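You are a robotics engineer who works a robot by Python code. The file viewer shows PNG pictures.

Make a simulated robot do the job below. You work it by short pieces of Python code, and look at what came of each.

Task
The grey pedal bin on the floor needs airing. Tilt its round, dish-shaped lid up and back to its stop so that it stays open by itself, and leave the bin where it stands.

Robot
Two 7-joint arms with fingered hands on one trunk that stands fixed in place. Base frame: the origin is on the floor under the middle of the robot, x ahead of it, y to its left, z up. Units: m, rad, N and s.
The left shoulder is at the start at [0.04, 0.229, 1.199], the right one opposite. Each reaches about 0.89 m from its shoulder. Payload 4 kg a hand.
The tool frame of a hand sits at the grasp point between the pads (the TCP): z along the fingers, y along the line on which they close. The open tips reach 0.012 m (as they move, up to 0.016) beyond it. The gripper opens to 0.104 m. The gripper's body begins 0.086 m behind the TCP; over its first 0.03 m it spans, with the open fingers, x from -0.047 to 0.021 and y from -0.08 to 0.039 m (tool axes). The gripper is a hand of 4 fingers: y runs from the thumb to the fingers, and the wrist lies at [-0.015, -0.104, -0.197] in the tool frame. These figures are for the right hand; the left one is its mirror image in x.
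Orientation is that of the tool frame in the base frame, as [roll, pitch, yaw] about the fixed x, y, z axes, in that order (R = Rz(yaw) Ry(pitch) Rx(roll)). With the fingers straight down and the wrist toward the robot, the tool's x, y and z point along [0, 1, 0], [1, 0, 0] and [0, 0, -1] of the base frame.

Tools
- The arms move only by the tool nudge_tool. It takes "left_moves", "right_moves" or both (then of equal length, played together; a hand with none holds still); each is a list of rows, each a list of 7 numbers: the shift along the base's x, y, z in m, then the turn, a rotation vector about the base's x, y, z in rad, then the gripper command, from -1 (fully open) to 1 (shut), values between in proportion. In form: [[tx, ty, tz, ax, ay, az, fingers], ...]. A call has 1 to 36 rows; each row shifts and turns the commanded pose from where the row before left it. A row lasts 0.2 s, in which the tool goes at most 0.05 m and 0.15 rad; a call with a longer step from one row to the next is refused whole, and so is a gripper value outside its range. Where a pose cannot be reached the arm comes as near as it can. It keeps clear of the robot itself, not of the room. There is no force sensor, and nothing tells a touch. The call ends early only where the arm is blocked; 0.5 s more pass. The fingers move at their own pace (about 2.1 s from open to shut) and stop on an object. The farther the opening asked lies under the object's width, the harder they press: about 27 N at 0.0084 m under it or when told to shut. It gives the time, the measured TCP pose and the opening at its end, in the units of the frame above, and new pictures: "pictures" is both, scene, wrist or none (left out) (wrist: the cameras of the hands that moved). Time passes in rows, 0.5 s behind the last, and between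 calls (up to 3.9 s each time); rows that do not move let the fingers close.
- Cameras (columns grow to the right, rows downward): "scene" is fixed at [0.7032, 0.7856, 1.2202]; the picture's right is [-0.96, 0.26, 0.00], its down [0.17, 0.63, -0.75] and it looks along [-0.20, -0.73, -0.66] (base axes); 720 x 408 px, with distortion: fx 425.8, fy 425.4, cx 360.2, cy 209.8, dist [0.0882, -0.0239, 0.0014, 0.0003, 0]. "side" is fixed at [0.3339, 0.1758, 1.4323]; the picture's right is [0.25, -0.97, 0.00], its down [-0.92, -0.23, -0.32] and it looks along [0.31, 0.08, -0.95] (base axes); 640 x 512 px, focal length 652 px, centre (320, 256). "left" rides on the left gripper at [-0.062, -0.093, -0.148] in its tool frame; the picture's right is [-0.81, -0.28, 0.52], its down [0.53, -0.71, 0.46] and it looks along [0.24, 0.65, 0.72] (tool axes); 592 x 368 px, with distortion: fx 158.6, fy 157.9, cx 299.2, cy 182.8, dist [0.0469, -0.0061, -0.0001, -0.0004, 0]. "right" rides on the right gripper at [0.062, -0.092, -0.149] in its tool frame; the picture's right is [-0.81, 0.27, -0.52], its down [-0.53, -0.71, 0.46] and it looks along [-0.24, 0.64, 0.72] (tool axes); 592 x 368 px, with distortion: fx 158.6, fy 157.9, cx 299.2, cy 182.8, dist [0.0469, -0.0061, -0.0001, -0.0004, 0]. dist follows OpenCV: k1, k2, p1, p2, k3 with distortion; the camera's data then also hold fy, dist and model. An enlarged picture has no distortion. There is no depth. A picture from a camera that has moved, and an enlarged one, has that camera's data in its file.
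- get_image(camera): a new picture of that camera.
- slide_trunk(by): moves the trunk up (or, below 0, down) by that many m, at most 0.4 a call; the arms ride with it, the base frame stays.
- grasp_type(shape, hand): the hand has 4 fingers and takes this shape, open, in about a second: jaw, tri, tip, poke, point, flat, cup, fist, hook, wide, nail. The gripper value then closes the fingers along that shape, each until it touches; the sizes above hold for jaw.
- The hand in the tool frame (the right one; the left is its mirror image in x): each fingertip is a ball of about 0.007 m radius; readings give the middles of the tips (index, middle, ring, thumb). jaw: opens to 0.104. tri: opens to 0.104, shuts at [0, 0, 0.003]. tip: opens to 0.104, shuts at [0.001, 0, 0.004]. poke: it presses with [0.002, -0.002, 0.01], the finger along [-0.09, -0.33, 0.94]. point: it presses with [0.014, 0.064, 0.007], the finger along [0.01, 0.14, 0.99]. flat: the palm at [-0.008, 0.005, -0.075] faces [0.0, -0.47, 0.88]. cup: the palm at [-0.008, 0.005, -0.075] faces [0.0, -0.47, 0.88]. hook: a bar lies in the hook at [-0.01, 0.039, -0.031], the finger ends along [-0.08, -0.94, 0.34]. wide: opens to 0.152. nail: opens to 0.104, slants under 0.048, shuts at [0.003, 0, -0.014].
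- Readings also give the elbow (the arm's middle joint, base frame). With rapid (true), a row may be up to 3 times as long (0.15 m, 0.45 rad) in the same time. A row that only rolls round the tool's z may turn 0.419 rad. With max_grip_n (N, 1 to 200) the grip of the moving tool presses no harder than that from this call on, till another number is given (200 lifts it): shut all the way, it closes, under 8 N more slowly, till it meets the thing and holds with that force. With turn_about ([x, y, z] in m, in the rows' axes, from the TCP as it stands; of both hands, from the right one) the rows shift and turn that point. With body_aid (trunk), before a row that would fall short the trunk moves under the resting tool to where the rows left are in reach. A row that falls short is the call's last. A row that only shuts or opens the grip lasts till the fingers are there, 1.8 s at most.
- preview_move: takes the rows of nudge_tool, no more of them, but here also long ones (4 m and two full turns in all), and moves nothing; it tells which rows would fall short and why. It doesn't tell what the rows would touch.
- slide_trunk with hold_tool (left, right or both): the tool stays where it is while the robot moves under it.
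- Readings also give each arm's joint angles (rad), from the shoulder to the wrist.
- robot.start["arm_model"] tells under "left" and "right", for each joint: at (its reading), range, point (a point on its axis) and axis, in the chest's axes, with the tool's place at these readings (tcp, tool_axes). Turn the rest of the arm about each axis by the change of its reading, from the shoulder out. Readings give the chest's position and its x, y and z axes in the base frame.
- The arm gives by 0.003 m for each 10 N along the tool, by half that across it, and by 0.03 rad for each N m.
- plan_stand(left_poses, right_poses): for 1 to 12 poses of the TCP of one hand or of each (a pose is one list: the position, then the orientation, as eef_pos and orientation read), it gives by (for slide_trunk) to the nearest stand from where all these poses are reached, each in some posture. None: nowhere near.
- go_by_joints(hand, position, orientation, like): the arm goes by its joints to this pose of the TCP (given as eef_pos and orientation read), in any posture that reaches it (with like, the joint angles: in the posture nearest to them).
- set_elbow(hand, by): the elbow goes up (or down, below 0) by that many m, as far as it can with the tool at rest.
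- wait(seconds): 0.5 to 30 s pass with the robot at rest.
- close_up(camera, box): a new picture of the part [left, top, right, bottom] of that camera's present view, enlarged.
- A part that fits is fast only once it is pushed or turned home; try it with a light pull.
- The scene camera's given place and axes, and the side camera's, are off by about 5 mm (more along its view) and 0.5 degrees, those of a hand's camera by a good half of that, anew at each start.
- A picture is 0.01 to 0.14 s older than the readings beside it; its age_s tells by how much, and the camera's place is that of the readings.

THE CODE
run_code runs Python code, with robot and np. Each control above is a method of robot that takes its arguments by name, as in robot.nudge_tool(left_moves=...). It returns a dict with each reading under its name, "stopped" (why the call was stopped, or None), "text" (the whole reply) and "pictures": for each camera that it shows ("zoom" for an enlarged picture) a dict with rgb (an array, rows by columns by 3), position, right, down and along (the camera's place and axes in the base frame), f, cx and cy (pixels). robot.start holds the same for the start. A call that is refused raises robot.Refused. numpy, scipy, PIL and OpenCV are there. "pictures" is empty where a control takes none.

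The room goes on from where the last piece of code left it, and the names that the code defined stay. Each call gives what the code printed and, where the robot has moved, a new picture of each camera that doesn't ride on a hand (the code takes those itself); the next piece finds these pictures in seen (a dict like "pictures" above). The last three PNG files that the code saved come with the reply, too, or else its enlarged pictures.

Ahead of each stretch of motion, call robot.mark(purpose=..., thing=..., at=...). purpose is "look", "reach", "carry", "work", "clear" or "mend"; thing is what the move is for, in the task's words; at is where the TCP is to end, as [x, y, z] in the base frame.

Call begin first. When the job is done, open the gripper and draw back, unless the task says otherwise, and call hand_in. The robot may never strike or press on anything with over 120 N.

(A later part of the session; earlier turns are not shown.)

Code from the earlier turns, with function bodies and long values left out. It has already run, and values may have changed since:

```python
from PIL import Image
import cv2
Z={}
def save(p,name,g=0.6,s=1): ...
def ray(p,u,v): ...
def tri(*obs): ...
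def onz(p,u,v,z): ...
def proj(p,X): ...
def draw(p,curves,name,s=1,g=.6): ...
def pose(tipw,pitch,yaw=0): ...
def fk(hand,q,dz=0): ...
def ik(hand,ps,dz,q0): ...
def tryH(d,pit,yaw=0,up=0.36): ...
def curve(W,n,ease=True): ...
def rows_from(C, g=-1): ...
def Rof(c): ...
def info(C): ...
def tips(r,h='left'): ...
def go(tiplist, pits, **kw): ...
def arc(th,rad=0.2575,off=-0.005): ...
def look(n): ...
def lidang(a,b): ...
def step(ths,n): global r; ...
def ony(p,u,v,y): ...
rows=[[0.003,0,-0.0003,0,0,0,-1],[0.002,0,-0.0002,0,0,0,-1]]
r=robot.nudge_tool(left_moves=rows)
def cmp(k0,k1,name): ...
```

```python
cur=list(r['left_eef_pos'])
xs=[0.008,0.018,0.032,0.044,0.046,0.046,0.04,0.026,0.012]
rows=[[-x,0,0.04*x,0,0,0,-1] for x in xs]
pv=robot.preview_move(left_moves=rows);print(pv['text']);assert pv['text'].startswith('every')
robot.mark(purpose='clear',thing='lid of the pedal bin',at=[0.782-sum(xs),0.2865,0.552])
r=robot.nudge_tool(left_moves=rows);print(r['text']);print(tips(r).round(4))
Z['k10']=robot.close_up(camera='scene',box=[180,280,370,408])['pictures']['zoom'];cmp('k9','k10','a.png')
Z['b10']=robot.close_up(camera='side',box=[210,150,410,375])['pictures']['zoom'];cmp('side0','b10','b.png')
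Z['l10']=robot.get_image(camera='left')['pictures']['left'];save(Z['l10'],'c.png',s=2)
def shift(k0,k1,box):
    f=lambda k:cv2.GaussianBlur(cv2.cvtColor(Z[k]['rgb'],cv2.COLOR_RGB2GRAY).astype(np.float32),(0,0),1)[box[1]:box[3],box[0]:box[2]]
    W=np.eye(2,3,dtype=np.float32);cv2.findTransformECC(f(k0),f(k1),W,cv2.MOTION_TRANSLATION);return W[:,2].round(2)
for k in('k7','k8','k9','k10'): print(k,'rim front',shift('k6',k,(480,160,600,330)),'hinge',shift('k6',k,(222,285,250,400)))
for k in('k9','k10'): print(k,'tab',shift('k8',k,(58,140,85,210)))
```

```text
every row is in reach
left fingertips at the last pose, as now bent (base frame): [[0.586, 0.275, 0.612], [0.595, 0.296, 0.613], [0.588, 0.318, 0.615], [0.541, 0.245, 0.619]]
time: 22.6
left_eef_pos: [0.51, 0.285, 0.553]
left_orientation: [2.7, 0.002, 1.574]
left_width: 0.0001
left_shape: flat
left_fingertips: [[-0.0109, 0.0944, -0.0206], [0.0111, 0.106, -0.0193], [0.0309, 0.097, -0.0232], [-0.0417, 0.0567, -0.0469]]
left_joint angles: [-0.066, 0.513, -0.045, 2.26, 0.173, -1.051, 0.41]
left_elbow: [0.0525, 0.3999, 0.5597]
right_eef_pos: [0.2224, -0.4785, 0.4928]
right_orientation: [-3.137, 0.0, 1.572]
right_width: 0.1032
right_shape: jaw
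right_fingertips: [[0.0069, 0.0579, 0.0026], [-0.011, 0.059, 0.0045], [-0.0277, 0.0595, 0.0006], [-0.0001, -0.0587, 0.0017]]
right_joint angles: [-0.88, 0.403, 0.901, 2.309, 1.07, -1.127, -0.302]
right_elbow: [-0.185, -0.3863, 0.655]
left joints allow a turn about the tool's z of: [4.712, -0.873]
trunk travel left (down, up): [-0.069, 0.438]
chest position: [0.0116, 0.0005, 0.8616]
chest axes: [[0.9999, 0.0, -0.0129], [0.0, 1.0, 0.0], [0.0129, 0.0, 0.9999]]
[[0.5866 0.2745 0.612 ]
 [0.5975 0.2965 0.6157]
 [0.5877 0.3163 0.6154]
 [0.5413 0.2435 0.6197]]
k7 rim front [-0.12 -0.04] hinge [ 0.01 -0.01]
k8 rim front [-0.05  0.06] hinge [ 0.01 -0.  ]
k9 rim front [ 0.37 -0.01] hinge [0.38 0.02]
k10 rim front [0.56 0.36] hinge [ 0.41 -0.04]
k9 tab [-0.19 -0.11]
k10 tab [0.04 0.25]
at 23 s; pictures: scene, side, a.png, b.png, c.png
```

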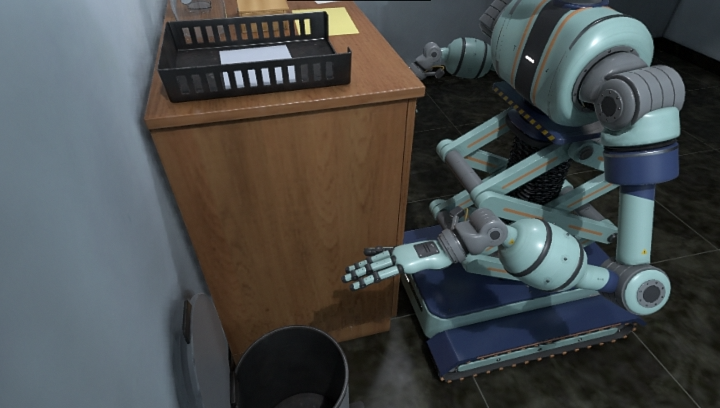

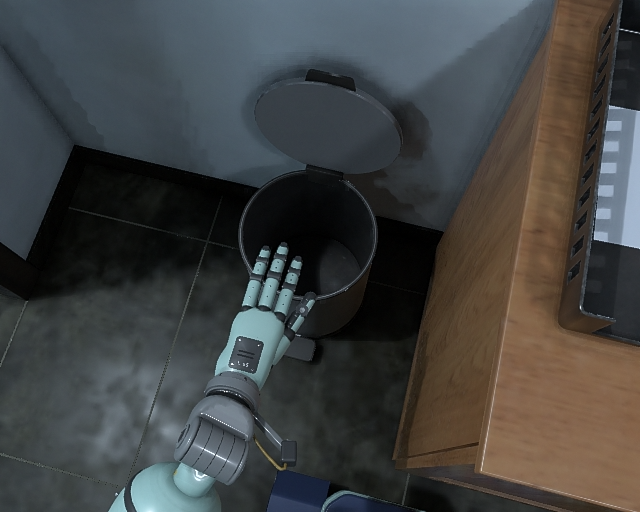

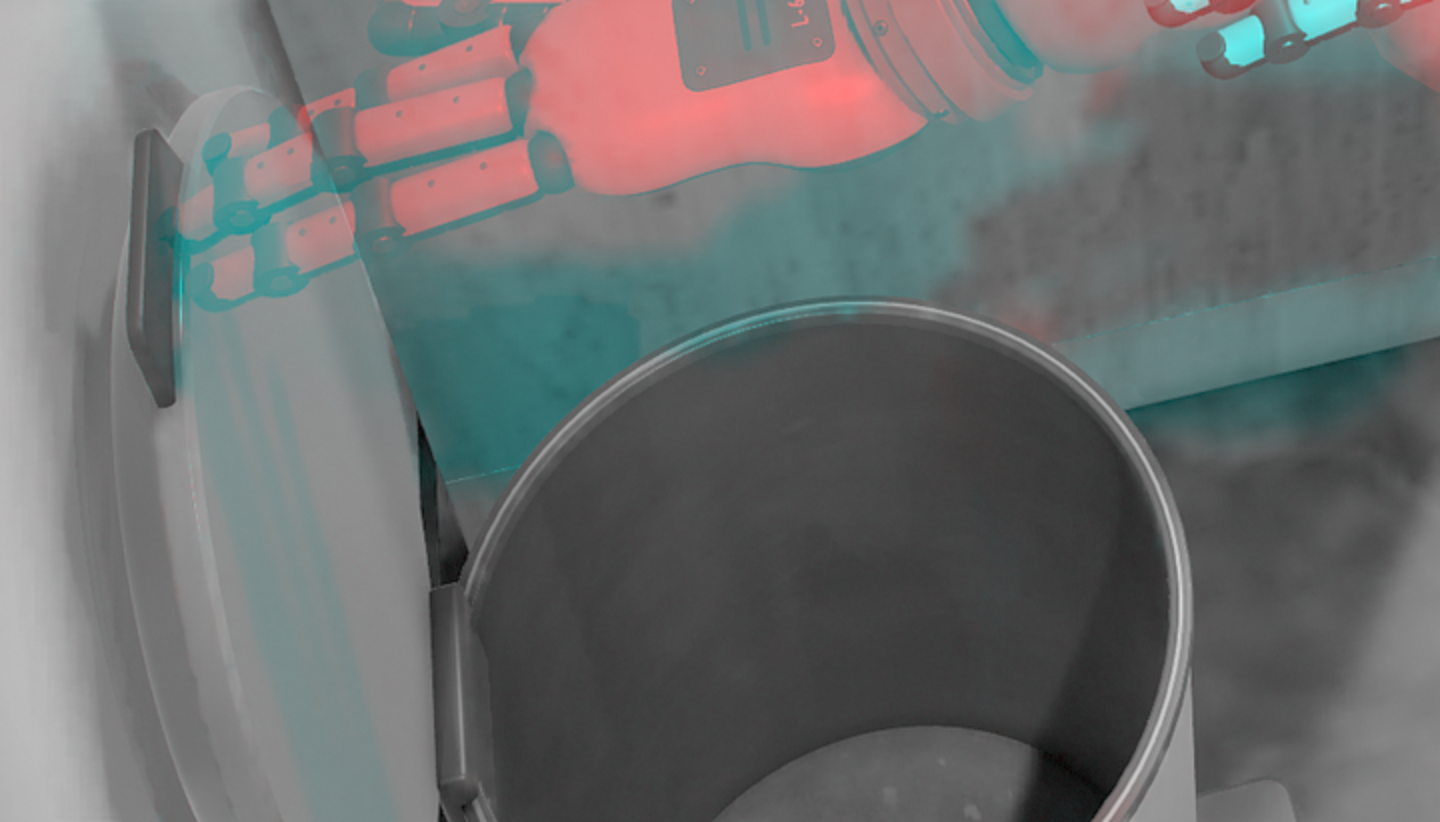

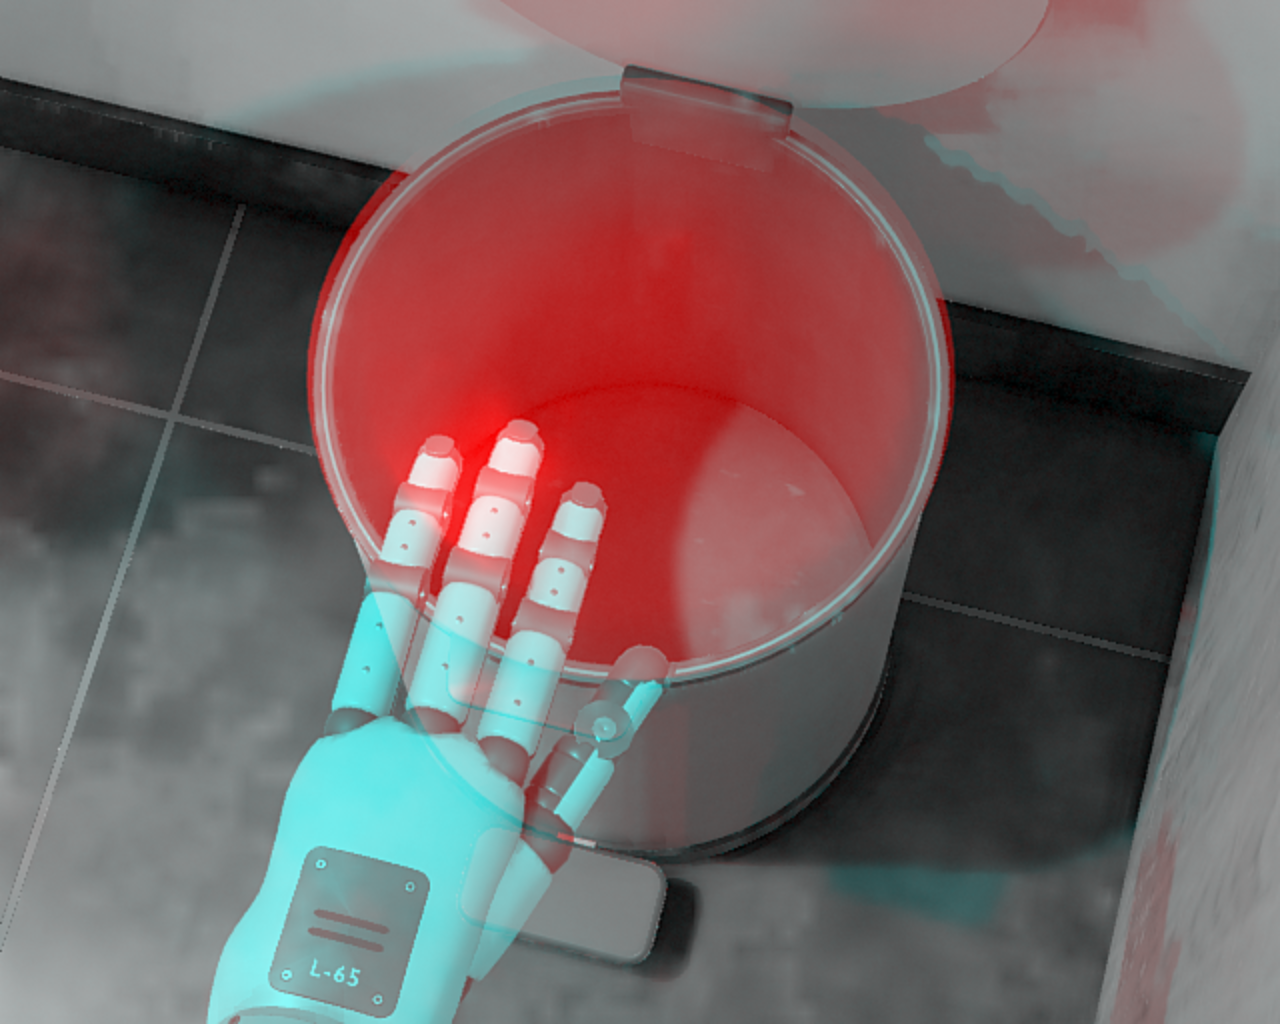

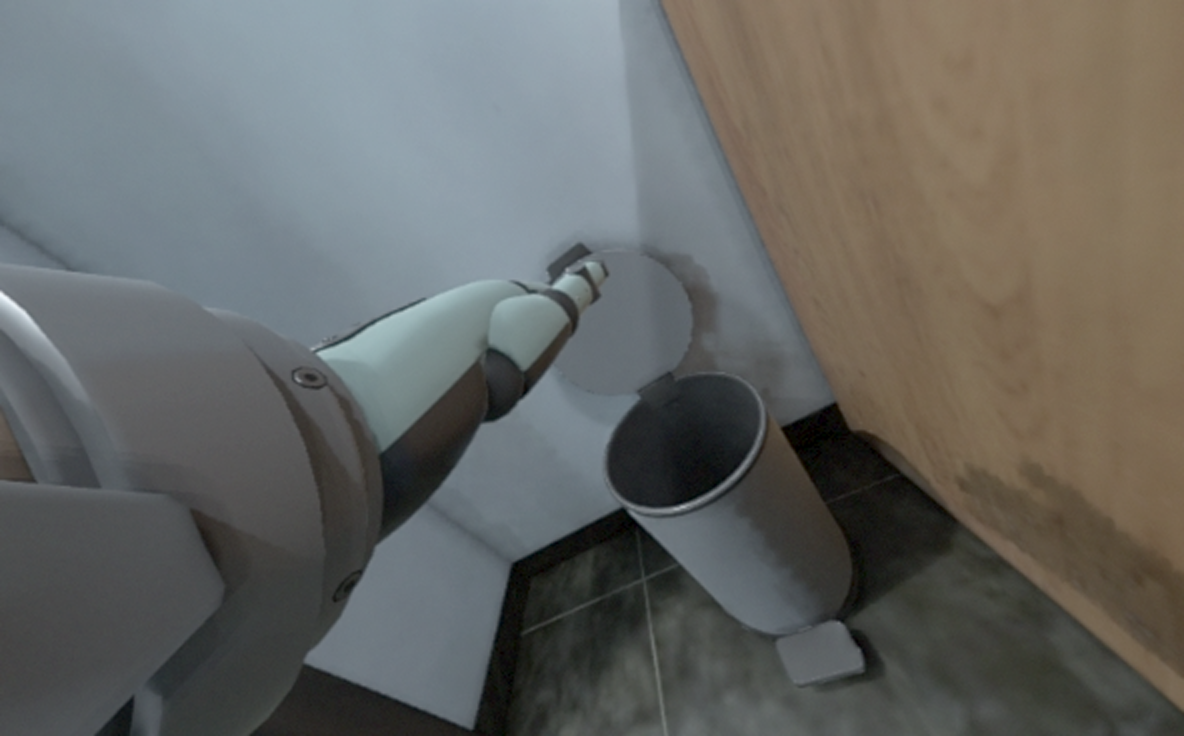

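```python
w=robot.wait(seconds=2);print(w['time'])
Z['k11']=robot.close_up(camera='scene',box=[180,280,370,408])['pictures']['zoom']
print('tab',shift('k10','k11',(58,60,95,210)),'rim',shift('k10','k11',(480,160,600,330)))
Z['fin']=robot.close_up(camera='side',box=[200,50,440,380])['pictures']['zoom'];save(Z['fin'],'a.png')
```

```text
24.6
tab [0.   0.01] rim [0.01 0.  ]
at 25 s; pictures: scene, side, a.png
```

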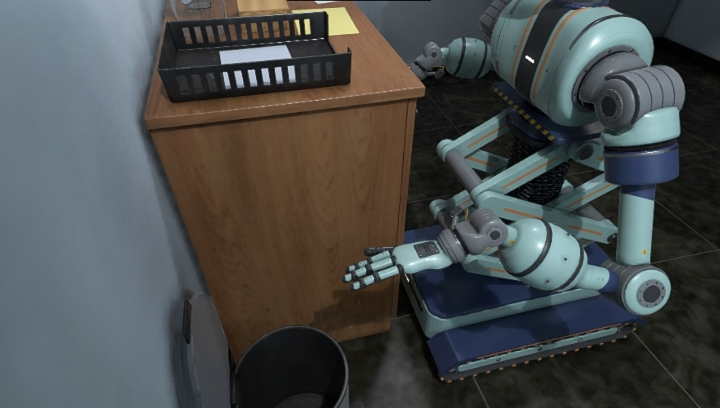

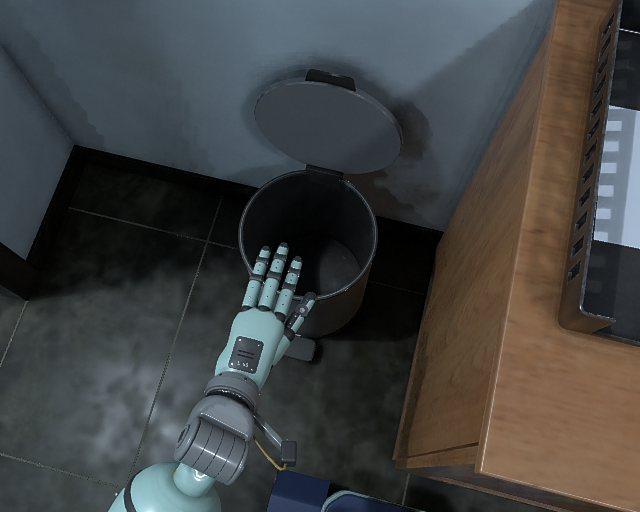

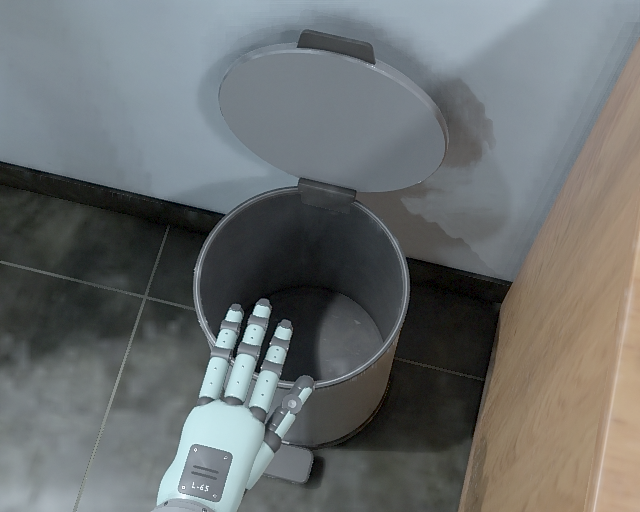

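Request:
hand_in()

```text
Handed in.
```

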